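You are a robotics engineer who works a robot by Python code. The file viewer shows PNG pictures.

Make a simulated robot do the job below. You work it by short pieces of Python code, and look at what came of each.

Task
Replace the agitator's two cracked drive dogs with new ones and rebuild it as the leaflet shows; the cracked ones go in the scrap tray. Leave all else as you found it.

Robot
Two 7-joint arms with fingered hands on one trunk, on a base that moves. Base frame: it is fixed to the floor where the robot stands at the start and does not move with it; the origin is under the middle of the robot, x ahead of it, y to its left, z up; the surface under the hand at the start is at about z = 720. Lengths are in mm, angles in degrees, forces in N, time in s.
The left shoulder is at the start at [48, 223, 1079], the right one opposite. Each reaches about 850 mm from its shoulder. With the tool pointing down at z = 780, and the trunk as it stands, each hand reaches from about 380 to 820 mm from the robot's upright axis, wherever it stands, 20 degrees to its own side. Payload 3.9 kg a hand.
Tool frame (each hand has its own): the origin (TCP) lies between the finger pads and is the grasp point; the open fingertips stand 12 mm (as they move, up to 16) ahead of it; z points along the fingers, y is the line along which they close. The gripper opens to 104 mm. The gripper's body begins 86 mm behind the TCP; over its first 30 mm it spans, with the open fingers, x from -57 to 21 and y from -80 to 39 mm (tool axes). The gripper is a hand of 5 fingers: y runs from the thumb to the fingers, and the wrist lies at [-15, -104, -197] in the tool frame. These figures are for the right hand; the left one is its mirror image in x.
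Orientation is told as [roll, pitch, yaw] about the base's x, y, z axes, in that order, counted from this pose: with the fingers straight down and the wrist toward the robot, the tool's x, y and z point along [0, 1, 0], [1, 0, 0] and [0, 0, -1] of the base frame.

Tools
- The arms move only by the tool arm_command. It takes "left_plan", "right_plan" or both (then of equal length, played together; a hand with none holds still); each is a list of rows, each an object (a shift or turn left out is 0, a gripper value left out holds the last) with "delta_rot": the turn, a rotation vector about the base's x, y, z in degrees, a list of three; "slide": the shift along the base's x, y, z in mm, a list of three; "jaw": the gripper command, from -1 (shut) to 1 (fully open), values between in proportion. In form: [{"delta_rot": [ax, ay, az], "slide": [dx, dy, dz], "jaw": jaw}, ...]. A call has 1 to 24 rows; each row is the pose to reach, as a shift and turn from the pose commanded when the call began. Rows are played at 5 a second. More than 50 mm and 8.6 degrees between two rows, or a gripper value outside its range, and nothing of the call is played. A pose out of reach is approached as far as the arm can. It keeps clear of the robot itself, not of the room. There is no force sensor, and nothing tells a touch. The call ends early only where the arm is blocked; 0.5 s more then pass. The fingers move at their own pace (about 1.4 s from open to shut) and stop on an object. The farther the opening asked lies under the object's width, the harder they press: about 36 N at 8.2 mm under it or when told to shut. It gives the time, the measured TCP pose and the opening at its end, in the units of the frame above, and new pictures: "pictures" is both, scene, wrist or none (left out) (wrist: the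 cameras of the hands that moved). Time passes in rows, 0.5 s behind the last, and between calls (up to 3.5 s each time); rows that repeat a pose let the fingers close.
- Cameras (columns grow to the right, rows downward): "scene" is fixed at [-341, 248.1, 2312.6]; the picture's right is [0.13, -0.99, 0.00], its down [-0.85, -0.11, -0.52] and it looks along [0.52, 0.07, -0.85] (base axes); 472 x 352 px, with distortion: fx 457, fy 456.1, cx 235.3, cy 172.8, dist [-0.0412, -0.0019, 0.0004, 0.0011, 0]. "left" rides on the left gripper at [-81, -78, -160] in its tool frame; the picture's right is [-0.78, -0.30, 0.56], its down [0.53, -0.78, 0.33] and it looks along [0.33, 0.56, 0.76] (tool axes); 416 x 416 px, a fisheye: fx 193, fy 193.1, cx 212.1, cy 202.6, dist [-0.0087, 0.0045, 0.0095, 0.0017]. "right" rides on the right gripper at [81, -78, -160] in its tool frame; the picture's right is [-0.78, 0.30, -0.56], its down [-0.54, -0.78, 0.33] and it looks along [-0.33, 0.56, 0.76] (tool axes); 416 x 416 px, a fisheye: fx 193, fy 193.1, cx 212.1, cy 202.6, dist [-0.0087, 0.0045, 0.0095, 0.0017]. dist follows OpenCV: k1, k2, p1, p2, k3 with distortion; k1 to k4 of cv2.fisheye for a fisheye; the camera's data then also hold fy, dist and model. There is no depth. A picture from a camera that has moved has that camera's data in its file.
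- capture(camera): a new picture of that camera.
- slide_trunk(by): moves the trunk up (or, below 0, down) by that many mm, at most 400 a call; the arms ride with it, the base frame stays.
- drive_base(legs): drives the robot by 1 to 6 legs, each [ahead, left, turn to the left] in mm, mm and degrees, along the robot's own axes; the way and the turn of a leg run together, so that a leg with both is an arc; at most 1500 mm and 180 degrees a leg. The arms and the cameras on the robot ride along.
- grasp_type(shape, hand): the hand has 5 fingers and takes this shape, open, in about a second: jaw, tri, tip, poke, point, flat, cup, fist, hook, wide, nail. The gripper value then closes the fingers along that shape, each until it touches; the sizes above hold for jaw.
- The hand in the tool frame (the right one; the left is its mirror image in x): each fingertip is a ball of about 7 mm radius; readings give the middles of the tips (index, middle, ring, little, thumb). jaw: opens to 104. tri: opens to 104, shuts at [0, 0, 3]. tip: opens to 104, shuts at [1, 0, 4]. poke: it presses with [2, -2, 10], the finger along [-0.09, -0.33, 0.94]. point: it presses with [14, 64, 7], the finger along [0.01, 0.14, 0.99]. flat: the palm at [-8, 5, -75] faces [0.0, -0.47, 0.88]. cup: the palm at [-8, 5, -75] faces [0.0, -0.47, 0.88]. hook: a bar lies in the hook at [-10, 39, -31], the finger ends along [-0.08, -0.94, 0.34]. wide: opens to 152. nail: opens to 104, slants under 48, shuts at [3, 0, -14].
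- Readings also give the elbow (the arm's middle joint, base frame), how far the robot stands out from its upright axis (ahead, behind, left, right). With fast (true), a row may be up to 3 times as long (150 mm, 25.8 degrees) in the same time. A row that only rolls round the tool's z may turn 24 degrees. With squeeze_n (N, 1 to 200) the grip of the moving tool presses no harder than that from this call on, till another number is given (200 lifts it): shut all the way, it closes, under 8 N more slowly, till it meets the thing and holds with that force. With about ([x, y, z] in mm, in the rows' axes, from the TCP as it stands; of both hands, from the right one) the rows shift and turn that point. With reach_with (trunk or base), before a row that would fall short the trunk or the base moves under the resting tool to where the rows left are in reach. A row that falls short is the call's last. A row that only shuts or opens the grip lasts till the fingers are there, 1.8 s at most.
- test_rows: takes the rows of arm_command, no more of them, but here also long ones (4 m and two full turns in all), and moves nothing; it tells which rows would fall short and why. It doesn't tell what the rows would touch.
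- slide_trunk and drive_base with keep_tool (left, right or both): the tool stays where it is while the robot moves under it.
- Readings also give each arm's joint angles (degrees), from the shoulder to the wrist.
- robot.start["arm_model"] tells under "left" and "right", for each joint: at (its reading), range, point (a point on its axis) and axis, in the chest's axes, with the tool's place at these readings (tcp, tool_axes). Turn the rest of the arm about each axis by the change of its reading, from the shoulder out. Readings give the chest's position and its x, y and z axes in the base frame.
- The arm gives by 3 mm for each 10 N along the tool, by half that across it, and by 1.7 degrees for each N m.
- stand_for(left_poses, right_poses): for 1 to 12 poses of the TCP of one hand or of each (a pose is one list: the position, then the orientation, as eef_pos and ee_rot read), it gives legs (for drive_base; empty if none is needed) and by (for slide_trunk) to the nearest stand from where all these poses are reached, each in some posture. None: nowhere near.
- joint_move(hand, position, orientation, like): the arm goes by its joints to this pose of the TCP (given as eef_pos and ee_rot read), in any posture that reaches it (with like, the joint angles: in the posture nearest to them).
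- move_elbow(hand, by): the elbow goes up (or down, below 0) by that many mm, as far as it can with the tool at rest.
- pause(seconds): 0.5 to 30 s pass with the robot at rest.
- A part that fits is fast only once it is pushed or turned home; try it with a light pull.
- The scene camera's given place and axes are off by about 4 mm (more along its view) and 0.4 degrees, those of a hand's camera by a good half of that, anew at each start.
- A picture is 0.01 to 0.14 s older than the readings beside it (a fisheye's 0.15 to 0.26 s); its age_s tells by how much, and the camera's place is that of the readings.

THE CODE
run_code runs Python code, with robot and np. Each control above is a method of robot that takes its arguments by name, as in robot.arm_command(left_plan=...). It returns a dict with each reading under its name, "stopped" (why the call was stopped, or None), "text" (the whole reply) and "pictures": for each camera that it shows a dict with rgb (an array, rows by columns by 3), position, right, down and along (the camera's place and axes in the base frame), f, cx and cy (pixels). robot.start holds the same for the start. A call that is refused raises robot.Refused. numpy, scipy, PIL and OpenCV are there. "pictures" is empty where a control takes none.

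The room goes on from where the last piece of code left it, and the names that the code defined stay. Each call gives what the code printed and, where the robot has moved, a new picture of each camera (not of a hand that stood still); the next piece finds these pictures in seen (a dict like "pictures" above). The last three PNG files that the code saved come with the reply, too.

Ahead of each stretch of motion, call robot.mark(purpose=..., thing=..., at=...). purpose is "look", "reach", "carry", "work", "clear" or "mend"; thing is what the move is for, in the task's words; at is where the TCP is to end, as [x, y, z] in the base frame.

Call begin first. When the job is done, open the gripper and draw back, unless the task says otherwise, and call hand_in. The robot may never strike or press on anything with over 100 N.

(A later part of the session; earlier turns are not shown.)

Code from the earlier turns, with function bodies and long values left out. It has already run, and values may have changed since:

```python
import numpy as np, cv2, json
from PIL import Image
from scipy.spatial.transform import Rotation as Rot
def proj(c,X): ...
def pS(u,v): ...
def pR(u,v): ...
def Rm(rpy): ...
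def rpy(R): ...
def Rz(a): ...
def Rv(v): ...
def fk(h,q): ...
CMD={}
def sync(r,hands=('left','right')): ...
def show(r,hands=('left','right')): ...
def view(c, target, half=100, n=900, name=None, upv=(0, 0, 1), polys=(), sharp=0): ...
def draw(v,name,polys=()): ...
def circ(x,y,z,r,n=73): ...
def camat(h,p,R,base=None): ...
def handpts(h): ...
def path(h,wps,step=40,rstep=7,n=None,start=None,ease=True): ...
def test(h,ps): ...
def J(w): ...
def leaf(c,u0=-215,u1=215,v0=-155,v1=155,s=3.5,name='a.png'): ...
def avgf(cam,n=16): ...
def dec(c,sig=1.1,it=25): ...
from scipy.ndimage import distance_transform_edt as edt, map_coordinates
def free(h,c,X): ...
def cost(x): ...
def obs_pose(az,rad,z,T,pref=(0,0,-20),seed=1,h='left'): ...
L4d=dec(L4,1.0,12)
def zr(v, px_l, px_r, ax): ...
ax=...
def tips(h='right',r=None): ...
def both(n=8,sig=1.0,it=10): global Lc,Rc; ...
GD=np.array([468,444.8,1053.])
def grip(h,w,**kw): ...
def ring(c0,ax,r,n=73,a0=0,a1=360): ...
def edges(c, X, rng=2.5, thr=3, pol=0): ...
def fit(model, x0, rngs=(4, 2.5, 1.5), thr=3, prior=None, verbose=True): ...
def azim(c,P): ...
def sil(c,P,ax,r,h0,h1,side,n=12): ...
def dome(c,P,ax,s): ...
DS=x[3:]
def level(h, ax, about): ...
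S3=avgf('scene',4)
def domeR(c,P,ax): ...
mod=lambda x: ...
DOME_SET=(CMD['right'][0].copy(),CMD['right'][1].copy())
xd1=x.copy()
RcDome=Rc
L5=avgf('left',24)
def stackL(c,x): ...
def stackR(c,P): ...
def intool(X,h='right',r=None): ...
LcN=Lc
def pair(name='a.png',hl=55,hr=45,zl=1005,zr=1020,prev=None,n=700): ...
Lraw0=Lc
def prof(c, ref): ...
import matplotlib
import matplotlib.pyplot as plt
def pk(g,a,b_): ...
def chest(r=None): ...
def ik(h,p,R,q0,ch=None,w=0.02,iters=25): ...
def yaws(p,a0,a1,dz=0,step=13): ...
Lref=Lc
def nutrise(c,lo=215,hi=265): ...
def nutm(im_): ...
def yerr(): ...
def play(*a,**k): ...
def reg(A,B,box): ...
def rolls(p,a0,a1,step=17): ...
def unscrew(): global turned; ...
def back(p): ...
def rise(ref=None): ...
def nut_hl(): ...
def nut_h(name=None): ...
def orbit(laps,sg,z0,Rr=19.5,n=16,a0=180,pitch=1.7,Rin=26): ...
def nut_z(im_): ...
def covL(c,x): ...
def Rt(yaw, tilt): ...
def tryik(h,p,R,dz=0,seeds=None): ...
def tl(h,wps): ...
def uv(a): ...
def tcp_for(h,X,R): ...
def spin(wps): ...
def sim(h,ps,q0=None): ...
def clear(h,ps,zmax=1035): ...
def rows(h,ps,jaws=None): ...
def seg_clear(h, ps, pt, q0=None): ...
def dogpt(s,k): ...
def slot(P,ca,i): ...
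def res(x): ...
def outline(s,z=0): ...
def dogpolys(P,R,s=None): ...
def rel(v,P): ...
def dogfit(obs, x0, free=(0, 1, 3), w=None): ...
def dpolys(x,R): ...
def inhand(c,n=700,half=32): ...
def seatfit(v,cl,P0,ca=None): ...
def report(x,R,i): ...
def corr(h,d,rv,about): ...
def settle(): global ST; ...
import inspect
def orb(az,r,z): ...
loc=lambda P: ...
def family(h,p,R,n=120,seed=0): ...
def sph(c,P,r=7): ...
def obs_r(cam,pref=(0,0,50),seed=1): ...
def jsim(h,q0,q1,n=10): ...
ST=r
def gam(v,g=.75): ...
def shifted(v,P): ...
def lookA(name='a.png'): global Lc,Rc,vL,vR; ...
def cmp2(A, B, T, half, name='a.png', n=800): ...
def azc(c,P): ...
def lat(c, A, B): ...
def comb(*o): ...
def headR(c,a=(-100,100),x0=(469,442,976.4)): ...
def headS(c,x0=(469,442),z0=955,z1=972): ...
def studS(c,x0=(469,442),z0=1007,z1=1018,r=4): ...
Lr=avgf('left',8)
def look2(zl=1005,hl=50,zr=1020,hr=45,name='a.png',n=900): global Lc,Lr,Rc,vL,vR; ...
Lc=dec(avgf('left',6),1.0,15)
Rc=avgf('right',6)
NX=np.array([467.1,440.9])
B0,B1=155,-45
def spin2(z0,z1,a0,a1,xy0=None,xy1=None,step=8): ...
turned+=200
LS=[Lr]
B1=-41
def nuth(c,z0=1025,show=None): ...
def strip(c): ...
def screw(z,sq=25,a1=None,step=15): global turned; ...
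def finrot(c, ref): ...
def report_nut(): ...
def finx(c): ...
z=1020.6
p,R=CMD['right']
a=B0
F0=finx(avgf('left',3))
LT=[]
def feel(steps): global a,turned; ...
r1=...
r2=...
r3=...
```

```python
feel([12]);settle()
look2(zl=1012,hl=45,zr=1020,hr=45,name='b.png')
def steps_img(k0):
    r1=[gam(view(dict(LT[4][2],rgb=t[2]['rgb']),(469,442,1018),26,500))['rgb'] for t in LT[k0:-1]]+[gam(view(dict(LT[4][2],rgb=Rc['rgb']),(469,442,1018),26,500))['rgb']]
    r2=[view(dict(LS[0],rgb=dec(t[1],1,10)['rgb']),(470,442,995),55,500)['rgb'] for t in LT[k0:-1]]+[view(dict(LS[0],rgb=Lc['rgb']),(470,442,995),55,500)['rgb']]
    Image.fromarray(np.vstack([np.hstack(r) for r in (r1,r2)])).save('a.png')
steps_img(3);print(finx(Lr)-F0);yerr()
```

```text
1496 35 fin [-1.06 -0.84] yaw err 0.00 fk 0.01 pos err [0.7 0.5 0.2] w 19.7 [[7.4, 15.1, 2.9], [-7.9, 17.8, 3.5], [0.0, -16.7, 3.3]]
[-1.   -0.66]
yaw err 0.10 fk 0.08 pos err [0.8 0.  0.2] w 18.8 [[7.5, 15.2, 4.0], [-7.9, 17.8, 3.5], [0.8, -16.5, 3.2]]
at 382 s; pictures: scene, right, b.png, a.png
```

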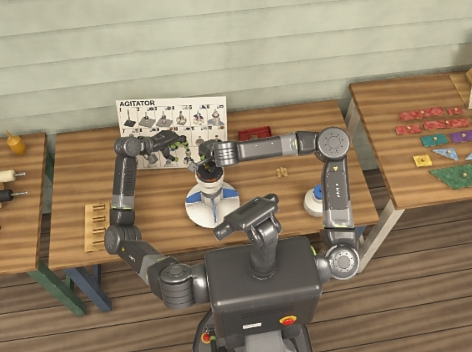

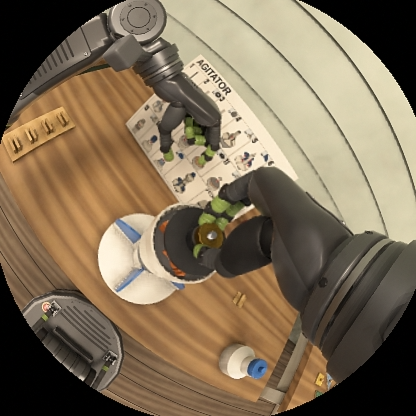

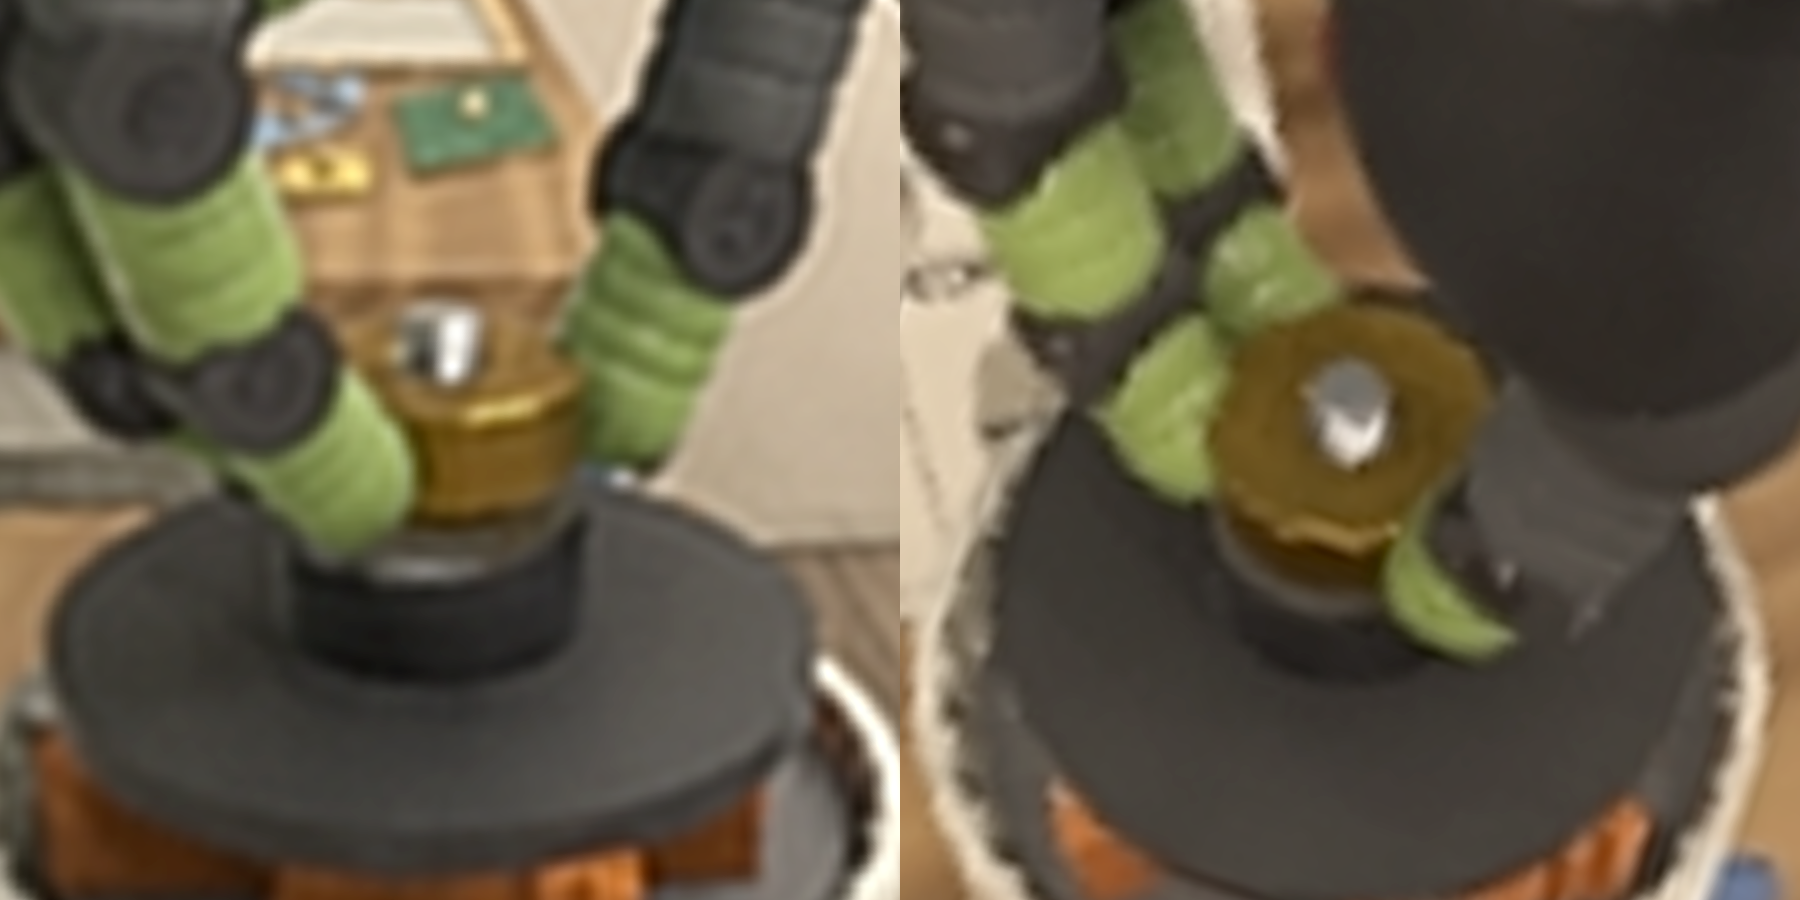

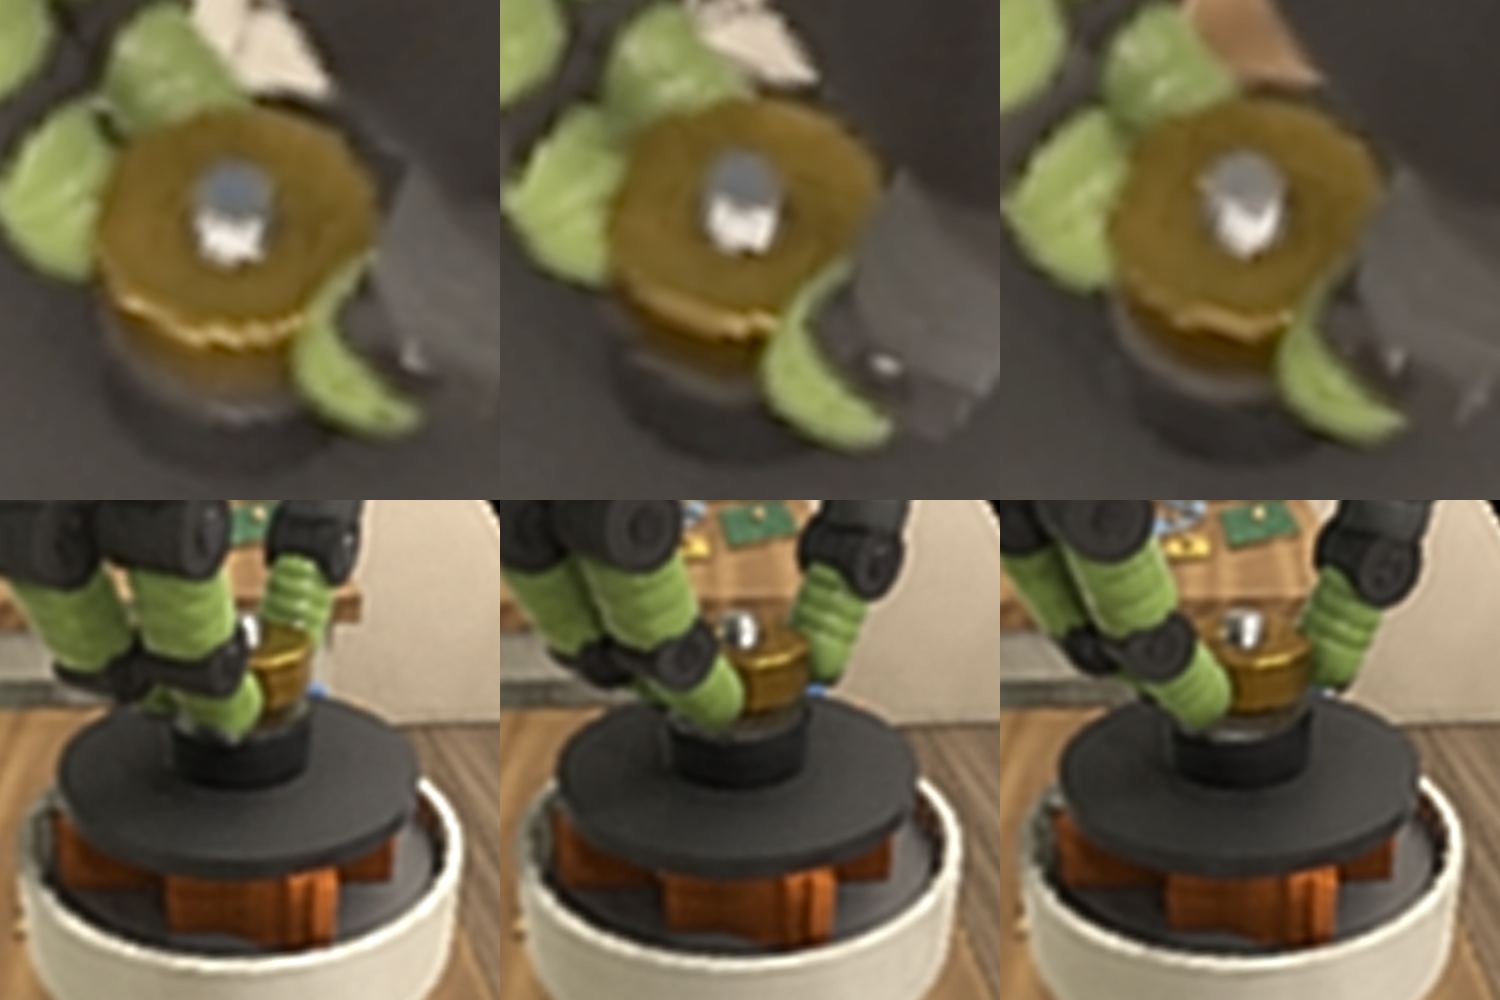

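```python
F0=finx(Lr)
feel([19,19,19,19]);settle()
look2(zl=1012,hl=45,zr=1020,hr=45,name='b.png')
steps_img(-4 if len(LT)>=10 else 5);print(finx(Lr)-F0);yerr()
```

```text
1515 16 fin [ 0.02 -0.08] yaw err -0.30 fk -0.25 pos err [ 0.8 -1.   0.3] w 19.0 [[8.4, 16.9, 4.5], [-7.8, 15.9, 3.7], [0.1, -18.5, 2.8]]
1534 -3 fin [ 0.23 -0.06] yaw err 0.10 fk 0.08 pos err [ 0.4 -2.6  0.5] w 19.9 [[9.6, 16.0, 3.8], [-7.8, 15.9, 3.7], [-2.5, -17.1, 2.1]]
1553 -22 fin [-0.5  -0.42] yaw err -0.10 fk -0.16 pos err [ 0.  -0.5  1.1] w 17.1 [[8.7, 16.3, 3.9], [-9.7, 16.6, 4.0], [1.1, -16.8, 3.3]]
1572 -41 fin [-0.05 -0.07] yaw err -0.10 fk -0.09 pos err [-0.8 -0.1 -0.1] w 18.4 [[8.2, 17.8, 4.0], [-7.8, 15.8, 4.0], [-1.1, -17.4, 3.4]]
[-0.4 -0.3]
yaw err 0.10 fk -0.00 pos err [-0.8  0.  -0.1] w 18.7 [[8.2, 17.8, 4.0], [-9.1, 15.9, 4.9], [0.5, -17.7, 3.8]]
at 387 s; pictures: scene, right, b.png, a.png
```

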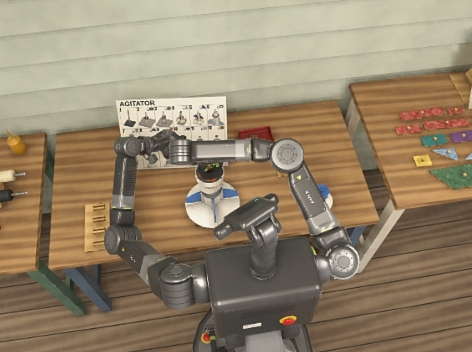

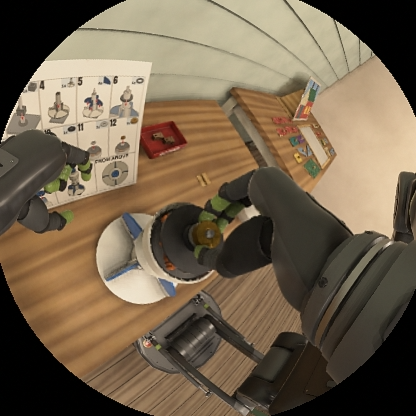

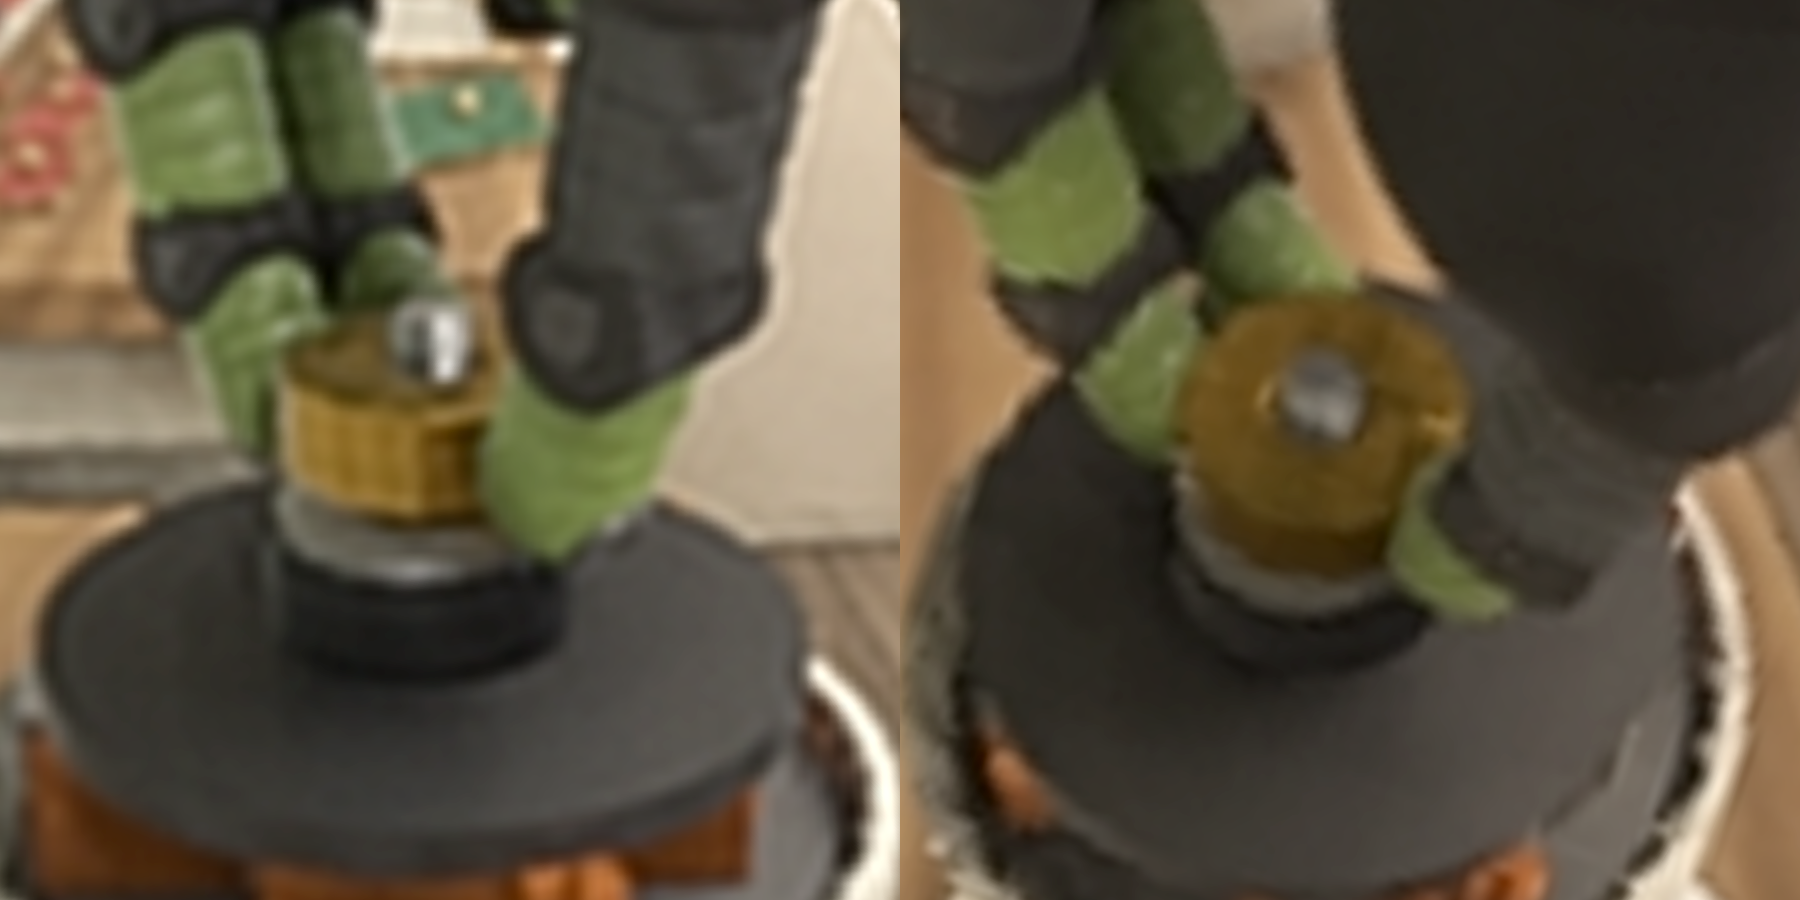

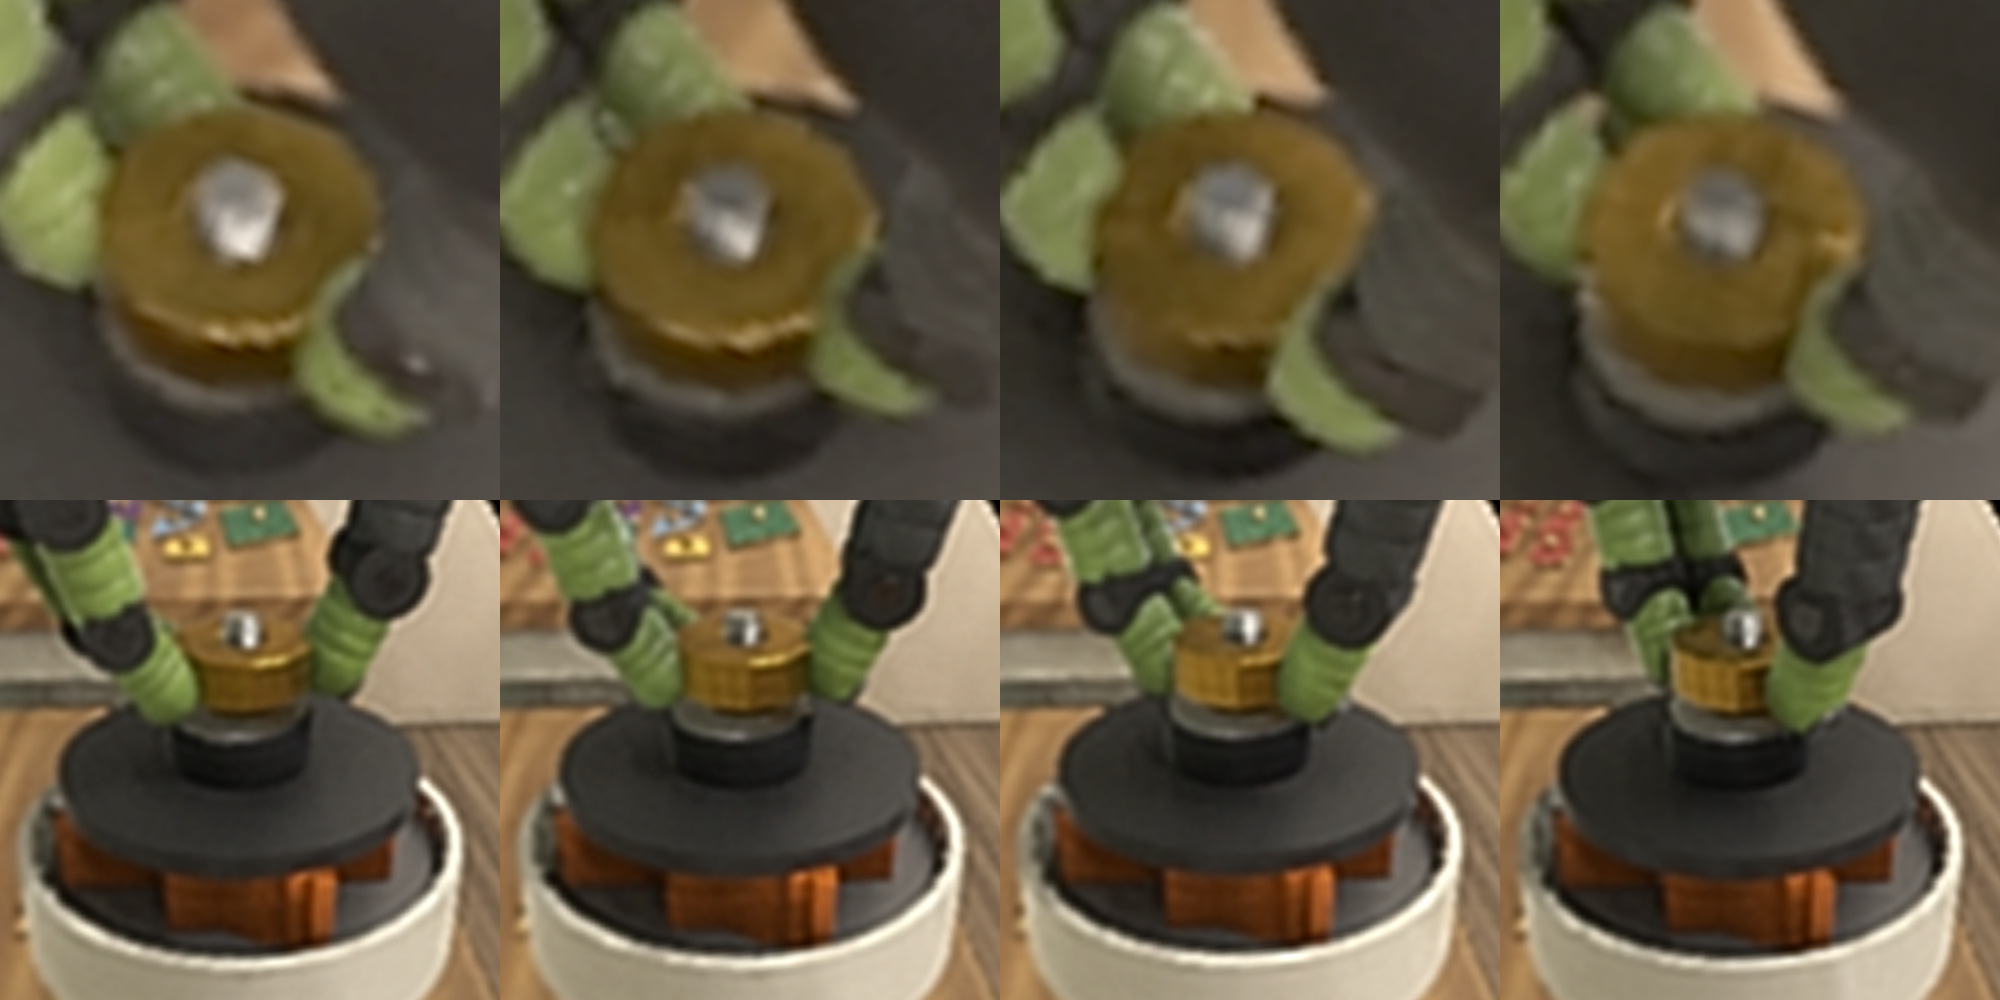

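```python
LS.append(Lr)
def strip2(c,d=True,half=20,n=500):
    cv_=nuth(c);cc=dec(c,1.0,15) if d else c
    v=view(cc,cv_+[0,0,24],half,n);return v['rgb'].astype(float),cv_,np.array(c['position'])-cv_
S=[strip2(c) for c in LS[-4:]]+[strip2(dict(LS[0],rgb=t[1]['rgb'])) for t in (LT[5],LT[6],LT[7])]+[strip2(c,False) for c in (Lref,LcN,L5)]
for s in S: print(s[1],s[2])
Image.fromarray(np.vstack([np.hstack([s[0] for s in S[:4]]+[S[7][0]]),np.hstack([s[0] for s in S[4:7]]+[S[8][0],S[9][0]])]).astype(np.uint8)).save('a.png')
```

```text
[471.7  443.19 989.89] [-40.   164.41  94.01]
[471.42 443.75 989.98] [-39.62 164.05  94.12]
[471.48 444.86 989.79] [-39.78 164.24  94.21]
[472.18 444.54 990.08] [-40.78 164.16  94.62]
[472.   443.36 989.42] [-40.3  164.74  94.48]
[471.95 443.36 989.1 ] [-40.25 164.74  94.8 ]
[471.69 443.13 989.39] [-39.99 164.97  94.51]
[471.92 444.89 989.62] [-43.72 159.81  95.08]
[471.03 444.74 989.9 ] [-43.23 159.56  95.4 ]
[470.61 444.9  990.71] [-42.71 158.5   95.19]
at 387 s; pictures: none, as the robot has not moved
```

View /tmp/a.png

```text
The path /tmp/a.png does not exist. Please provide a valid path.
```

```python
import os;print(os.getcwd())
im=np.vstack([np.hstack([s[0] for s in S[:4]]+[S[7][0]]),np.hstack([s[0] for s in S[4:7]]+[S[8][0],S[9][0]])]).astype(np.uint8)
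Image.fromarray(cv2.resize(im,None,fx=.8,fy=.8,interpolation=cv2.INTER_AREA)).save('c.png')
```

```text
/workdir/runs/start0
at 387 s; pictures: c.png
```

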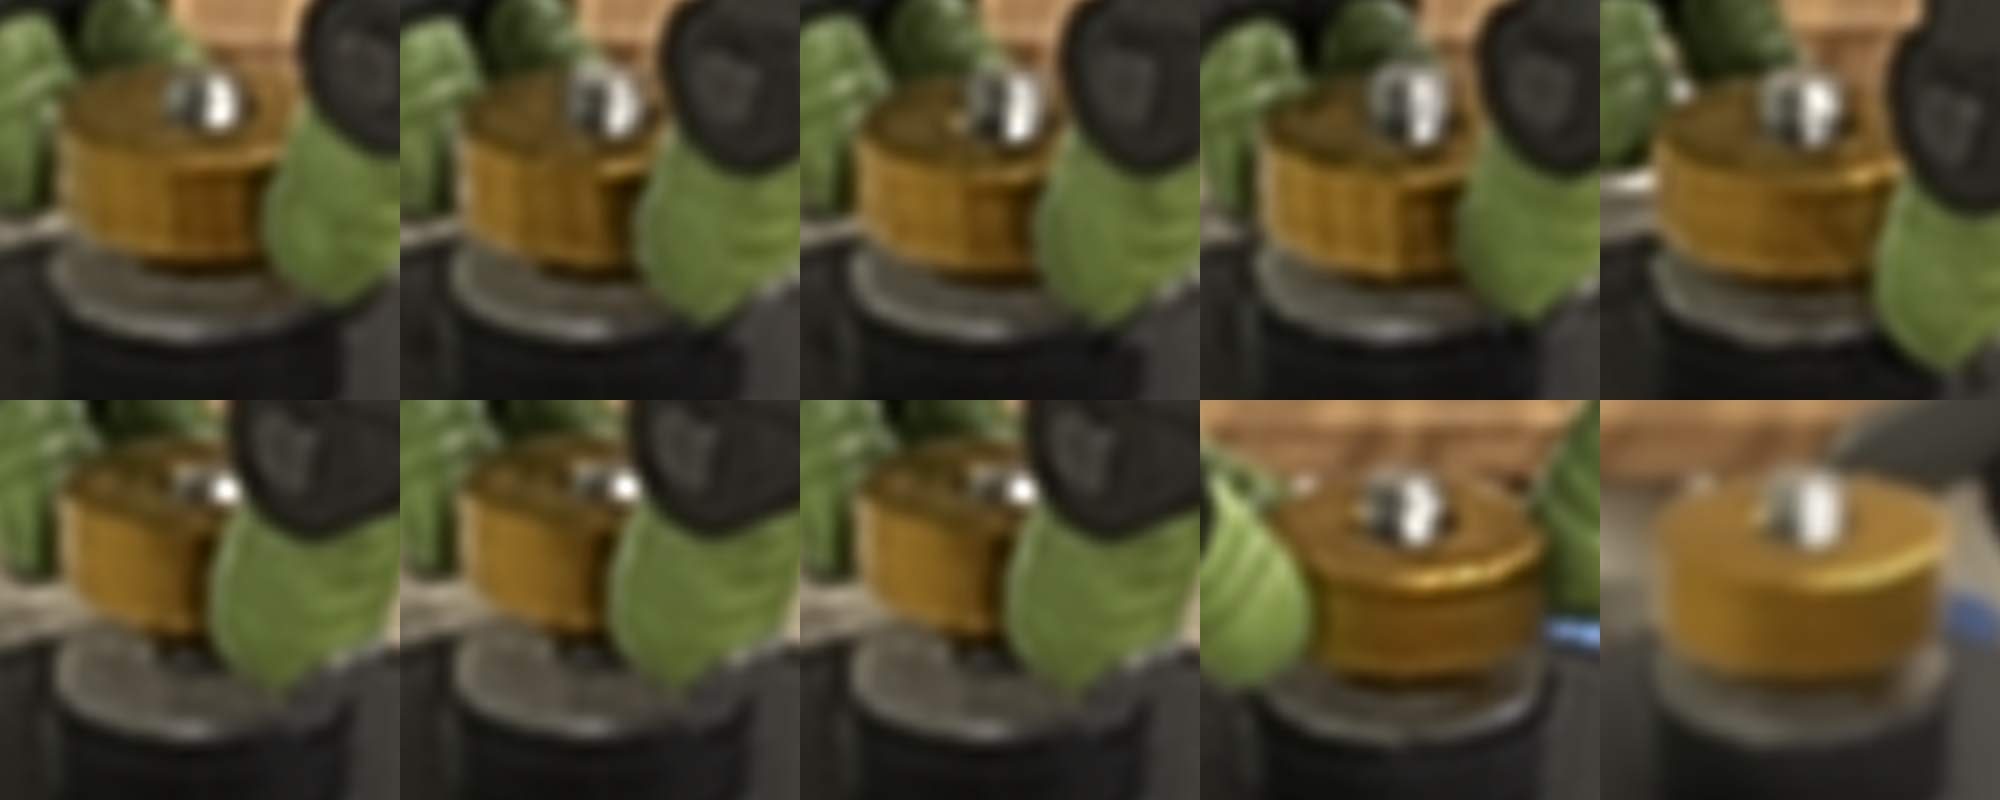

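```python
import matplotlib;matplotlib.use('Agg');import matplotlib.pyplot as plt
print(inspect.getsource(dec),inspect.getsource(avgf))
def unwrap(c,a0=-38,a1=0):
    cv_=nuth(c);az=azc(c,cv_);zs=np.arange(0,42,.05);A=np.radians(az+np.linspace(a0,a1,25))
    X=cv_+np.stack([14.7*np.cos(A)[None,:]+0*zs[:,None],14.7*np.sin(A)[None,:]+0*zs[:,None],zs[:,None]+0*A[None,:]],-1)
    q=proj(c,X);im=c['rgb'].astype(float)
    return zs,np.stack([map_coordinates(im[...,i],[q[...,1],q[...,0]],order=3) for i in range(3)],-1).mean(1)
def ext(zs,y,z0,z1):
    g=np.gradient(y);m=(zs>z0)&(zs<z1);w=np.clip(g[m]-.5*g[m].max(),0,None);return (w*zs[m]).sum()/w.sum()
fig,ax=plt.subplots(2,1,figsize=(15,11))
sets=[(str(t),dec(c,1.0,15)) for t,c in zip((788,984,1180,1376,1572),LS[3:])]+[(str(t),dec(LT[k][1],1.0,15)) for t,k in((1515,6),(1534,7),(1553,8))]+[('Lref',Lref),('LcN',LcN),('L5',L5),('Lraw0',Lraw0)]
for nm,c in sets:
    zs,P_=unwrap(c);g=P_[:,0]-P_[:,2];b=P_[:,2]
    e1=ext(zs,g,19,29);e0=ext(zs,b,12,19);print(nm,round(e1,2),round(e0,2),round(e1-e0,2))
    ax[0].plot(zs,g,label=nm);ax[1].plot(zs,b,label=nm)
ax[0].legend();ax[0].grid();ax[1].grid();fig.savefig('p.png',dpi=90)
```

```text
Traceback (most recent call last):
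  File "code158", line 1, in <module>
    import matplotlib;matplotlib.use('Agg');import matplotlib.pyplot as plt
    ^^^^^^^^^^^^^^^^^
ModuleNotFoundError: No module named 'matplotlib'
at 387 s; pictures: none, as the robot has not moved
```

```python
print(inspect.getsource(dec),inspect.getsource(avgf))
def unwrap(c,a0=-38,a1=0):
    cv_=nuth(c);az=azc(c,cv_);zs=np.arange(0,42,.05);A=np.radians(az+np.linspace(a0,a1,25))
    X=cv_+np.stack([14.7*np.cos(A)[None,:]+0*zs[:,None],14.7*np.sin(A)[None,:]+0*zs[:,None],zs[:,None]+0*A[None,:]],-1)
    q=proj(c,X);im=c['rgb'].astype(float)
    return zs,np.stack([map_coordinates(im[...,i],[q[...,1],q[...,0]],order=3) for i in range(3)],-1).mean(1)
def ext(zs,y,z0,z1):
    g=np.gradient(y);m=(zs>z0)&(zs<z1);w=np.clip(g[m]-.5*g[m].max(),0,None);return (w*zs[m]).sum()/w.sum()
sets=[(str(t),dec(c,1.0,15)) for t,c in zip((788,984,1180,1376,1572),LS[3:])]+[(str(t),dec(LT[k][1],1.0,15)) for t,k in((1515,6),(1534,7),(1553,8))]+[('Lref',Lref),('LcN',LcN),('L5',L5),('Lraw0',Lraw0)]
cols=[]
for nm,c in sets:
    zs,P_=unwrap(c);g=P_[:,0]-P_[:,2];b=P_[:,2]
    e1=ext(zs,g,19,29);e0=ext(zs,b,12,19);e2=ext(zs,-P_[:,0],29,36);print(nm,round(e1,2),round(e0,2),round(e1-e0,2),round(e2-e0,2))
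    k=int(round((e0-16)/.05));col=np.repeat(np.clip(np.roll(P_,-k,0)*1.5,0,255)[::-1,None],140,1).astype(np.uint8).copy();cv2.putText(col,nm,(5,830),0,.8,(255,255,255),2);cols.append(col)
Image.fromarray(np.hstack(cols)).save('p.png')
```

```text
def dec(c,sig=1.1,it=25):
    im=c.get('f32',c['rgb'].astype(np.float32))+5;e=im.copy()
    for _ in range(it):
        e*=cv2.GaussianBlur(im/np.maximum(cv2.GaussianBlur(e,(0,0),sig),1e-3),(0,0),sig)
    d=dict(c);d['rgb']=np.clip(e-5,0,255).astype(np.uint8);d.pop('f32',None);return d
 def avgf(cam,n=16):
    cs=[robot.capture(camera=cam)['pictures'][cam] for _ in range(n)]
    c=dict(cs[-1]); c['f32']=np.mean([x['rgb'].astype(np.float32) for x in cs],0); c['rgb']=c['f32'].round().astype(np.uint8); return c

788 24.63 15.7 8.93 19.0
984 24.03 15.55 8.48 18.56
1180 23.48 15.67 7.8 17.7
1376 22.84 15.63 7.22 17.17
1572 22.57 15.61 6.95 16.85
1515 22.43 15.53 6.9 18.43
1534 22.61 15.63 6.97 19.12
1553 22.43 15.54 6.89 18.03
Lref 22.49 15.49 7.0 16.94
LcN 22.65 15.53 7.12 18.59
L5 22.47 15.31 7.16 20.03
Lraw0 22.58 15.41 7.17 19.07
at 387 s; pictures: p.png
```

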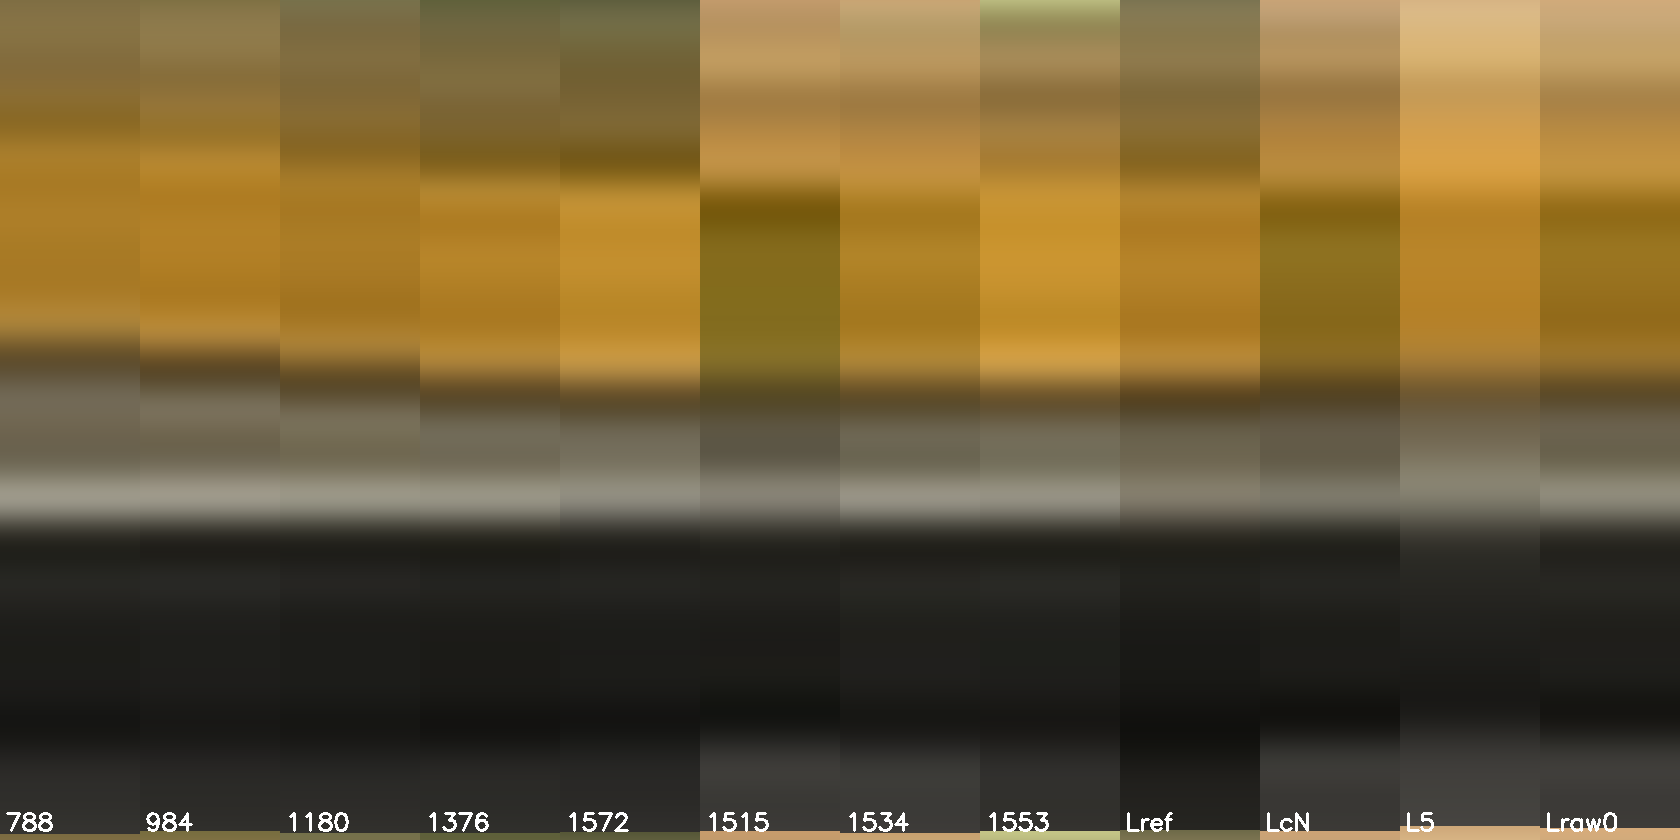

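```python
robot.mark(purpose='clear',thing='brass thumb nut',at=[467,441,1075])
p,R=CMD['right']
play({'right':[(p,R),(p+[0,0,.5],R),(p+[0,0,4],R),(p+[0,0,16],Rm([0,0,-39])),(p+[0,0,34],Rm([0,0,-33])),(p+[2,-4,52],Rm([0,0,-26]))]},{'right':J(44)})
Lr=avgf('left',8);Lc=dec(Lr,1.0,15);L11=Lc
zs,P_=unwrap(Lc);print(ext(zs,P_[:,0]-P_[:,2],19,29)-ext(zs,P_[:,2],12,19))
a=view(L5,(470,442,1000),55,800);b=view(Lc,(470,442,1000),55,800)
Image.fromarray(np.hstack([a['rgb'],b['rgb']])).save('a.png')
print(DOME_SET,GD,DS,xd1);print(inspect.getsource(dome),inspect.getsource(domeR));print(RcDome['position'],S3['position'])
Image.fromarray(np.hstack([cv2.resize(RcDome['rgb'],None,fx=2,fy=2),cv2.resize(L4d['rgb'],None,fx=2,fy=2)])).save('b.png')
```

```text
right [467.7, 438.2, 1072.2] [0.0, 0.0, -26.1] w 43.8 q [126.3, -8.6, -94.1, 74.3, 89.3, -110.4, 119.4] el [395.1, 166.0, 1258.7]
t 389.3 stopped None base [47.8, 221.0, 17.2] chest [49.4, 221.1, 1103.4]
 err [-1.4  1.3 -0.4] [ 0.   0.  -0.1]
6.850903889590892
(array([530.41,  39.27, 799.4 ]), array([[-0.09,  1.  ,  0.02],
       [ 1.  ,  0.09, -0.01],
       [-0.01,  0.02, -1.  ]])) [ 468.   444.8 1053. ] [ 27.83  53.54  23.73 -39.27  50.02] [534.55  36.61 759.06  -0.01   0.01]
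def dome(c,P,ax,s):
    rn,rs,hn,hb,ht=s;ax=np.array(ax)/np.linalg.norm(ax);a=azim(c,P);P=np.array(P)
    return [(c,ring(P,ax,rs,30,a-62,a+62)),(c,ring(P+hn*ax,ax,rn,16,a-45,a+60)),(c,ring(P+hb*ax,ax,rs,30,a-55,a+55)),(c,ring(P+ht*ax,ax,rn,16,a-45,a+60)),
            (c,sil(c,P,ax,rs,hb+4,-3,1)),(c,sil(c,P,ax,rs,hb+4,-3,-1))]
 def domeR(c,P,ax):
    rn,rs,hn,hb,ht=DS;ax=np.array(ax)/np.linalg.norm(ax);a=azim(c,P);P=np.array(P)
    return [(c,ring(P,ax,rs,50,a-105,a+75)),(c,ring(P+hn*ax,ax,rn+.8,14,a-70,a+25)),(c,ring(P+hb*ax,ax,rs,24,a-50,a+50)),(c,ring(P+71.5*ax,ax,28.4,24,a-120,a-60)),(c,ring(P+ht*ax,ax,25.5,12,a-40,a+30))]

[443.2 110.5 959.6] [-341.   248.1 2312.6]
at 389 s; pictures: scene, right, a.png, b.png
```

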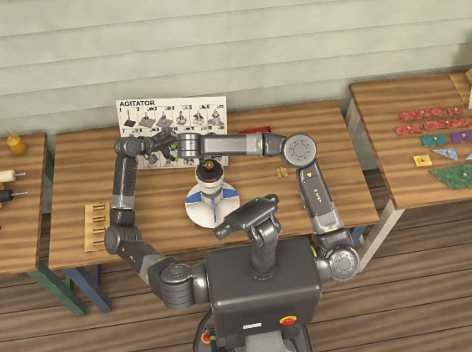

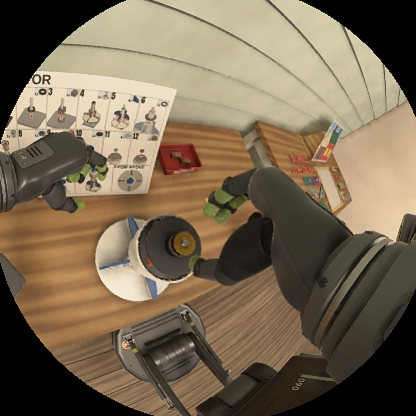

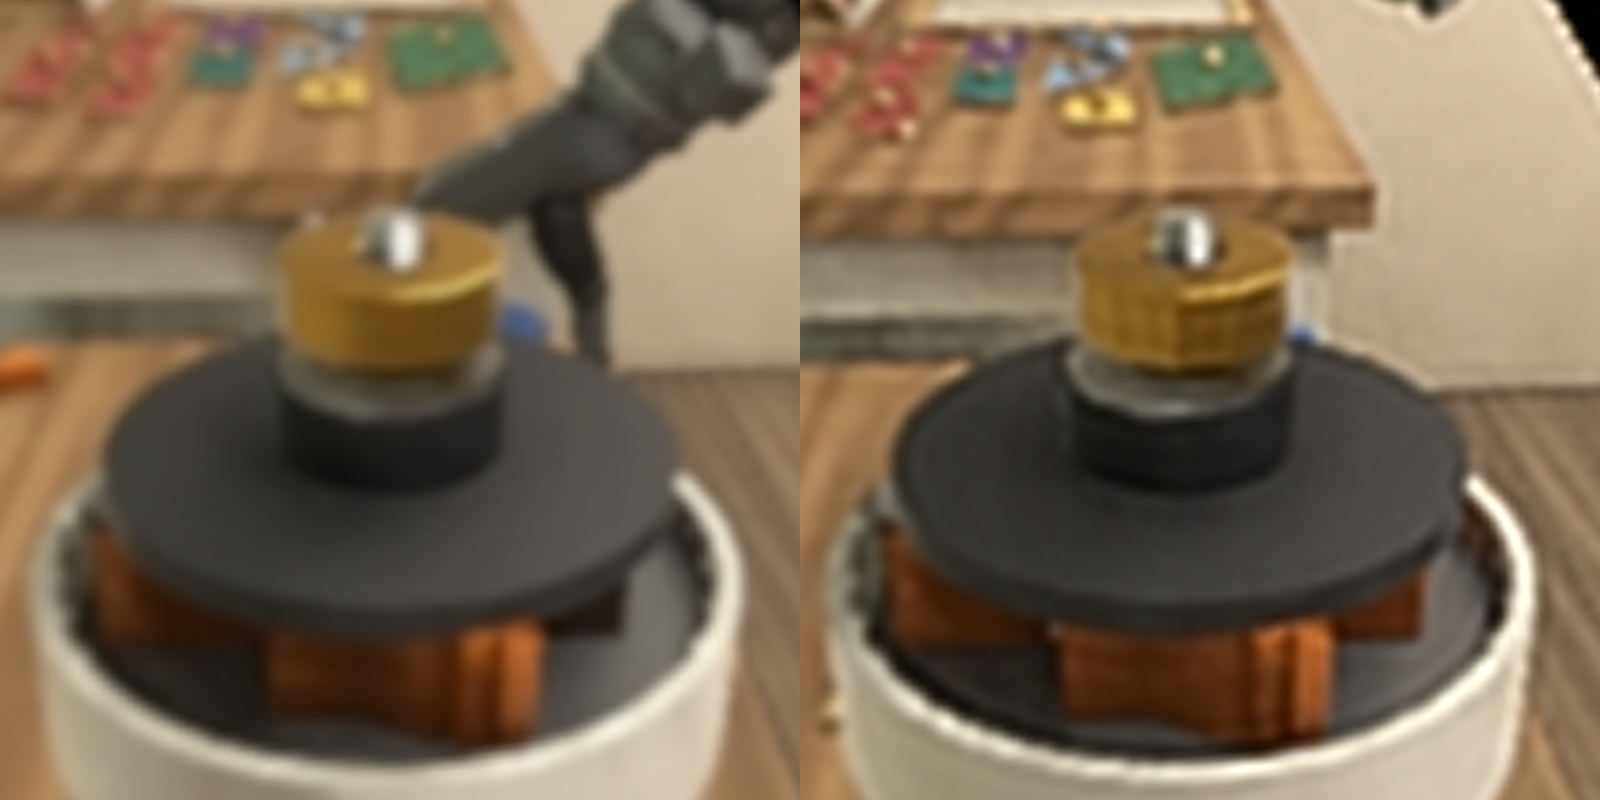

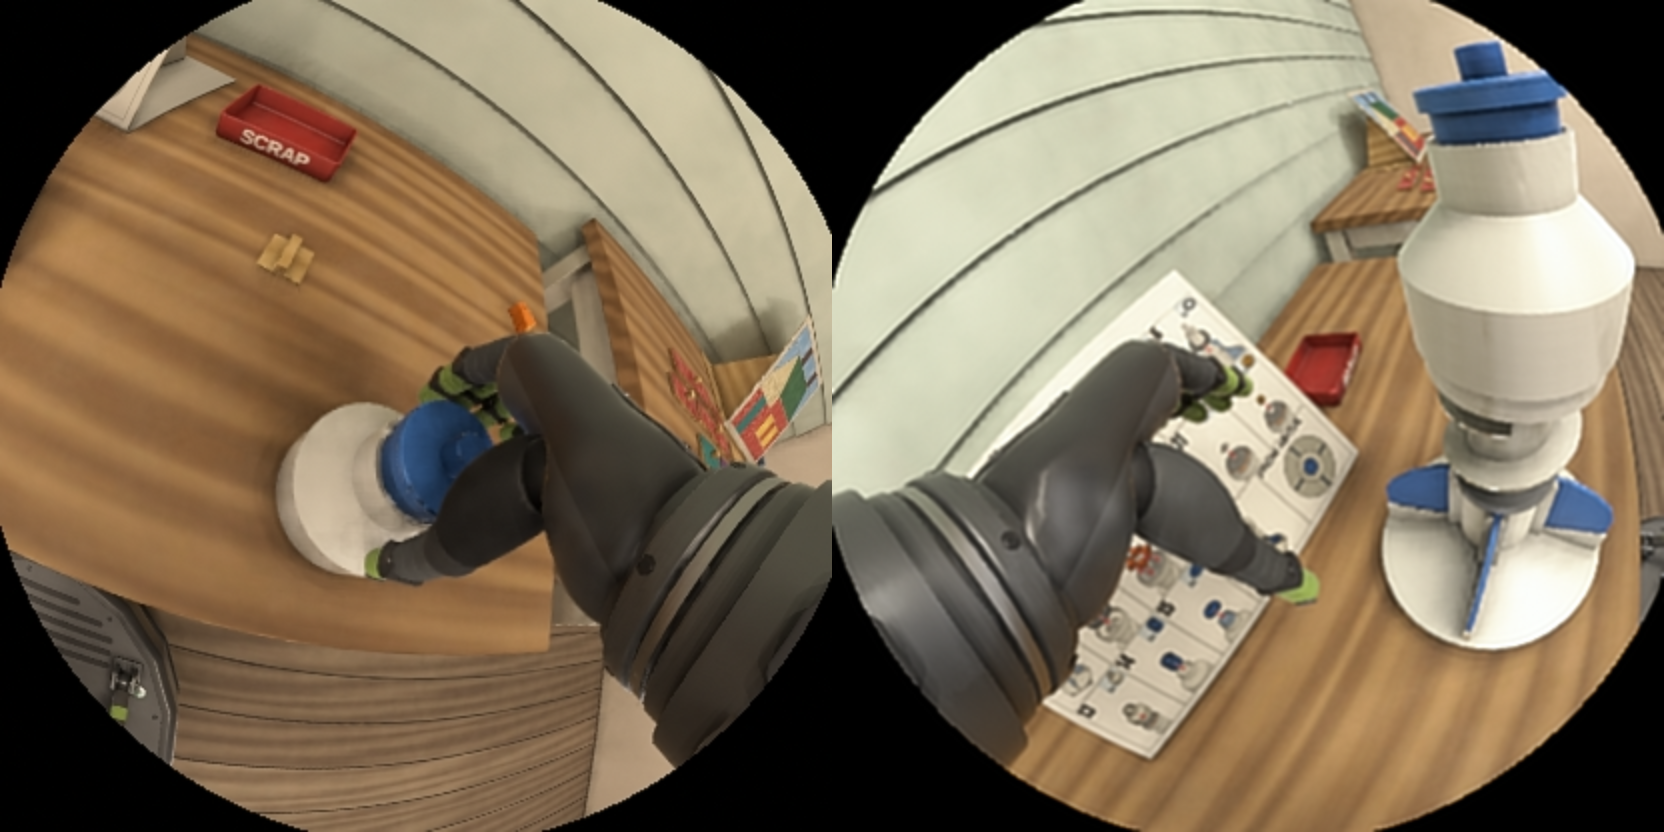

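```python
robot.mark(purpose='reach',thing='dome with cup and lid',at=[530,39,799])
RD=Rm([0,0,5]);PD=np.array([532.0,38.5,799.4])
ps=path('right',[(np.array([495,330,1070.]),Rm([0,0,-15])),(np.array([528,110,960.]),Rm([0,0,1])),(PD+[0,0,72],RD)],step=44)
o=sim('right',ps)
for k in range(0,len(ps),2): print(ps[k][0].round(),o[k][0].round(),round(o[k][1],1),o[k][3].round())
print(o[-1][0].round())
t=robot.test_rows(right_plan=rows('right',ps+[(PD,RD)]))['text'];print(t)
if t.startswith('every') and min(abs(x[0][5]) for x in o)>25:
    ST=robot.grasp_type(shape='jaw',hand='right')
    play({'right':ps},{'right':J(82)},squeeze_n=200);settle()
    Rc=avgf('right',6)
    xd=fit(lambda x:domeR(Rc,x[:3],[x[3],x[4],1]),xd1,rngs=(4,2.5,1.5),prior=[.01,.01,.3,30,30])
    xd0=fit(lambda x:domeR(RcDome,x[:3],[x[3],x[4],1]),xd1,rngs=(4,2.5,1.5),prior=[.01,.01,.3,30,30])
    view(Rc,(534,37,790),90,900,'a.png',polys=[m[1] for m in domeR(Rc,xd[:3],[xd[3],xd[4],1])])
```

```text
[ 473.  423. 1073.] [ 130.   -6.  -98.   78.   93. -106.  119.] 0.0 [ 396.  151. 1276.]
[ 492.  347. 1071.] [ 135.    9. -103.   97.   94.  -97.  114.] 0.0 [ 410.   62. 1300.]
[ 506.  269. 1057.] [ 136.   25. -105.  111.   90.  -93.  109.] 0.0 [ 416.  -26. 1292.]
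[ 518.  193. 1020.] [ 134.   41. -108.  124.   81.  -89.  102.] 0.0 [ 413. -113. 1252.]
[527. 124. 972.] [ 128.   58. -110.  132.   69.  -84.   91.] 0.0 [ 390. -191. 1192.]
[531.  68. 915.] [ 118.   73. -111.  136.   58.  -78.   81.] 0.0 [ 348. -244. 1135.]
[532.  38. 871.] [ 108.   80. -110.  135.   50.  -71.   76.] 0.0 [ 320. -265. 1108.]
[ 108.   80. -110.  135.   50.  -71.   76.]
every row is in reach
right fingertips at the last pose, as now bent (base frame): [[560.0, 49.0, 795.0], [563.0, 32.0, 795.0], [527.0, 13.0, 855.0], [527.0, 2.0, 861.0], [502.0, 36.0, 796.0]]
right [534.3, 37.7, 871.4] [-0.1, 0.1, 4.8] w 81.7 q [114.6, 79.3, -116.4, 135.2, 50.1, -70.3, 76.8] el [321.7, -265.5, 1112.6]
t 394.1 stopped None base [47.8, 221.0, 17.2] chest [50.9, 219.6, 1102.3]
 err [ 2.3 -0.8  0. ] [-0.11  0.09 -0.2 ]
fit [535.52  36.96 758.45  -0.01   0.01] n [50, 14, 23, 24, 12] mad px 0.16
fit [534.55  36.6  759.07  -0.01   0.01] n [48, 14, 24, 24, 12] mad px 0.2
at 395 s; pictures: scene, right, a.png
```

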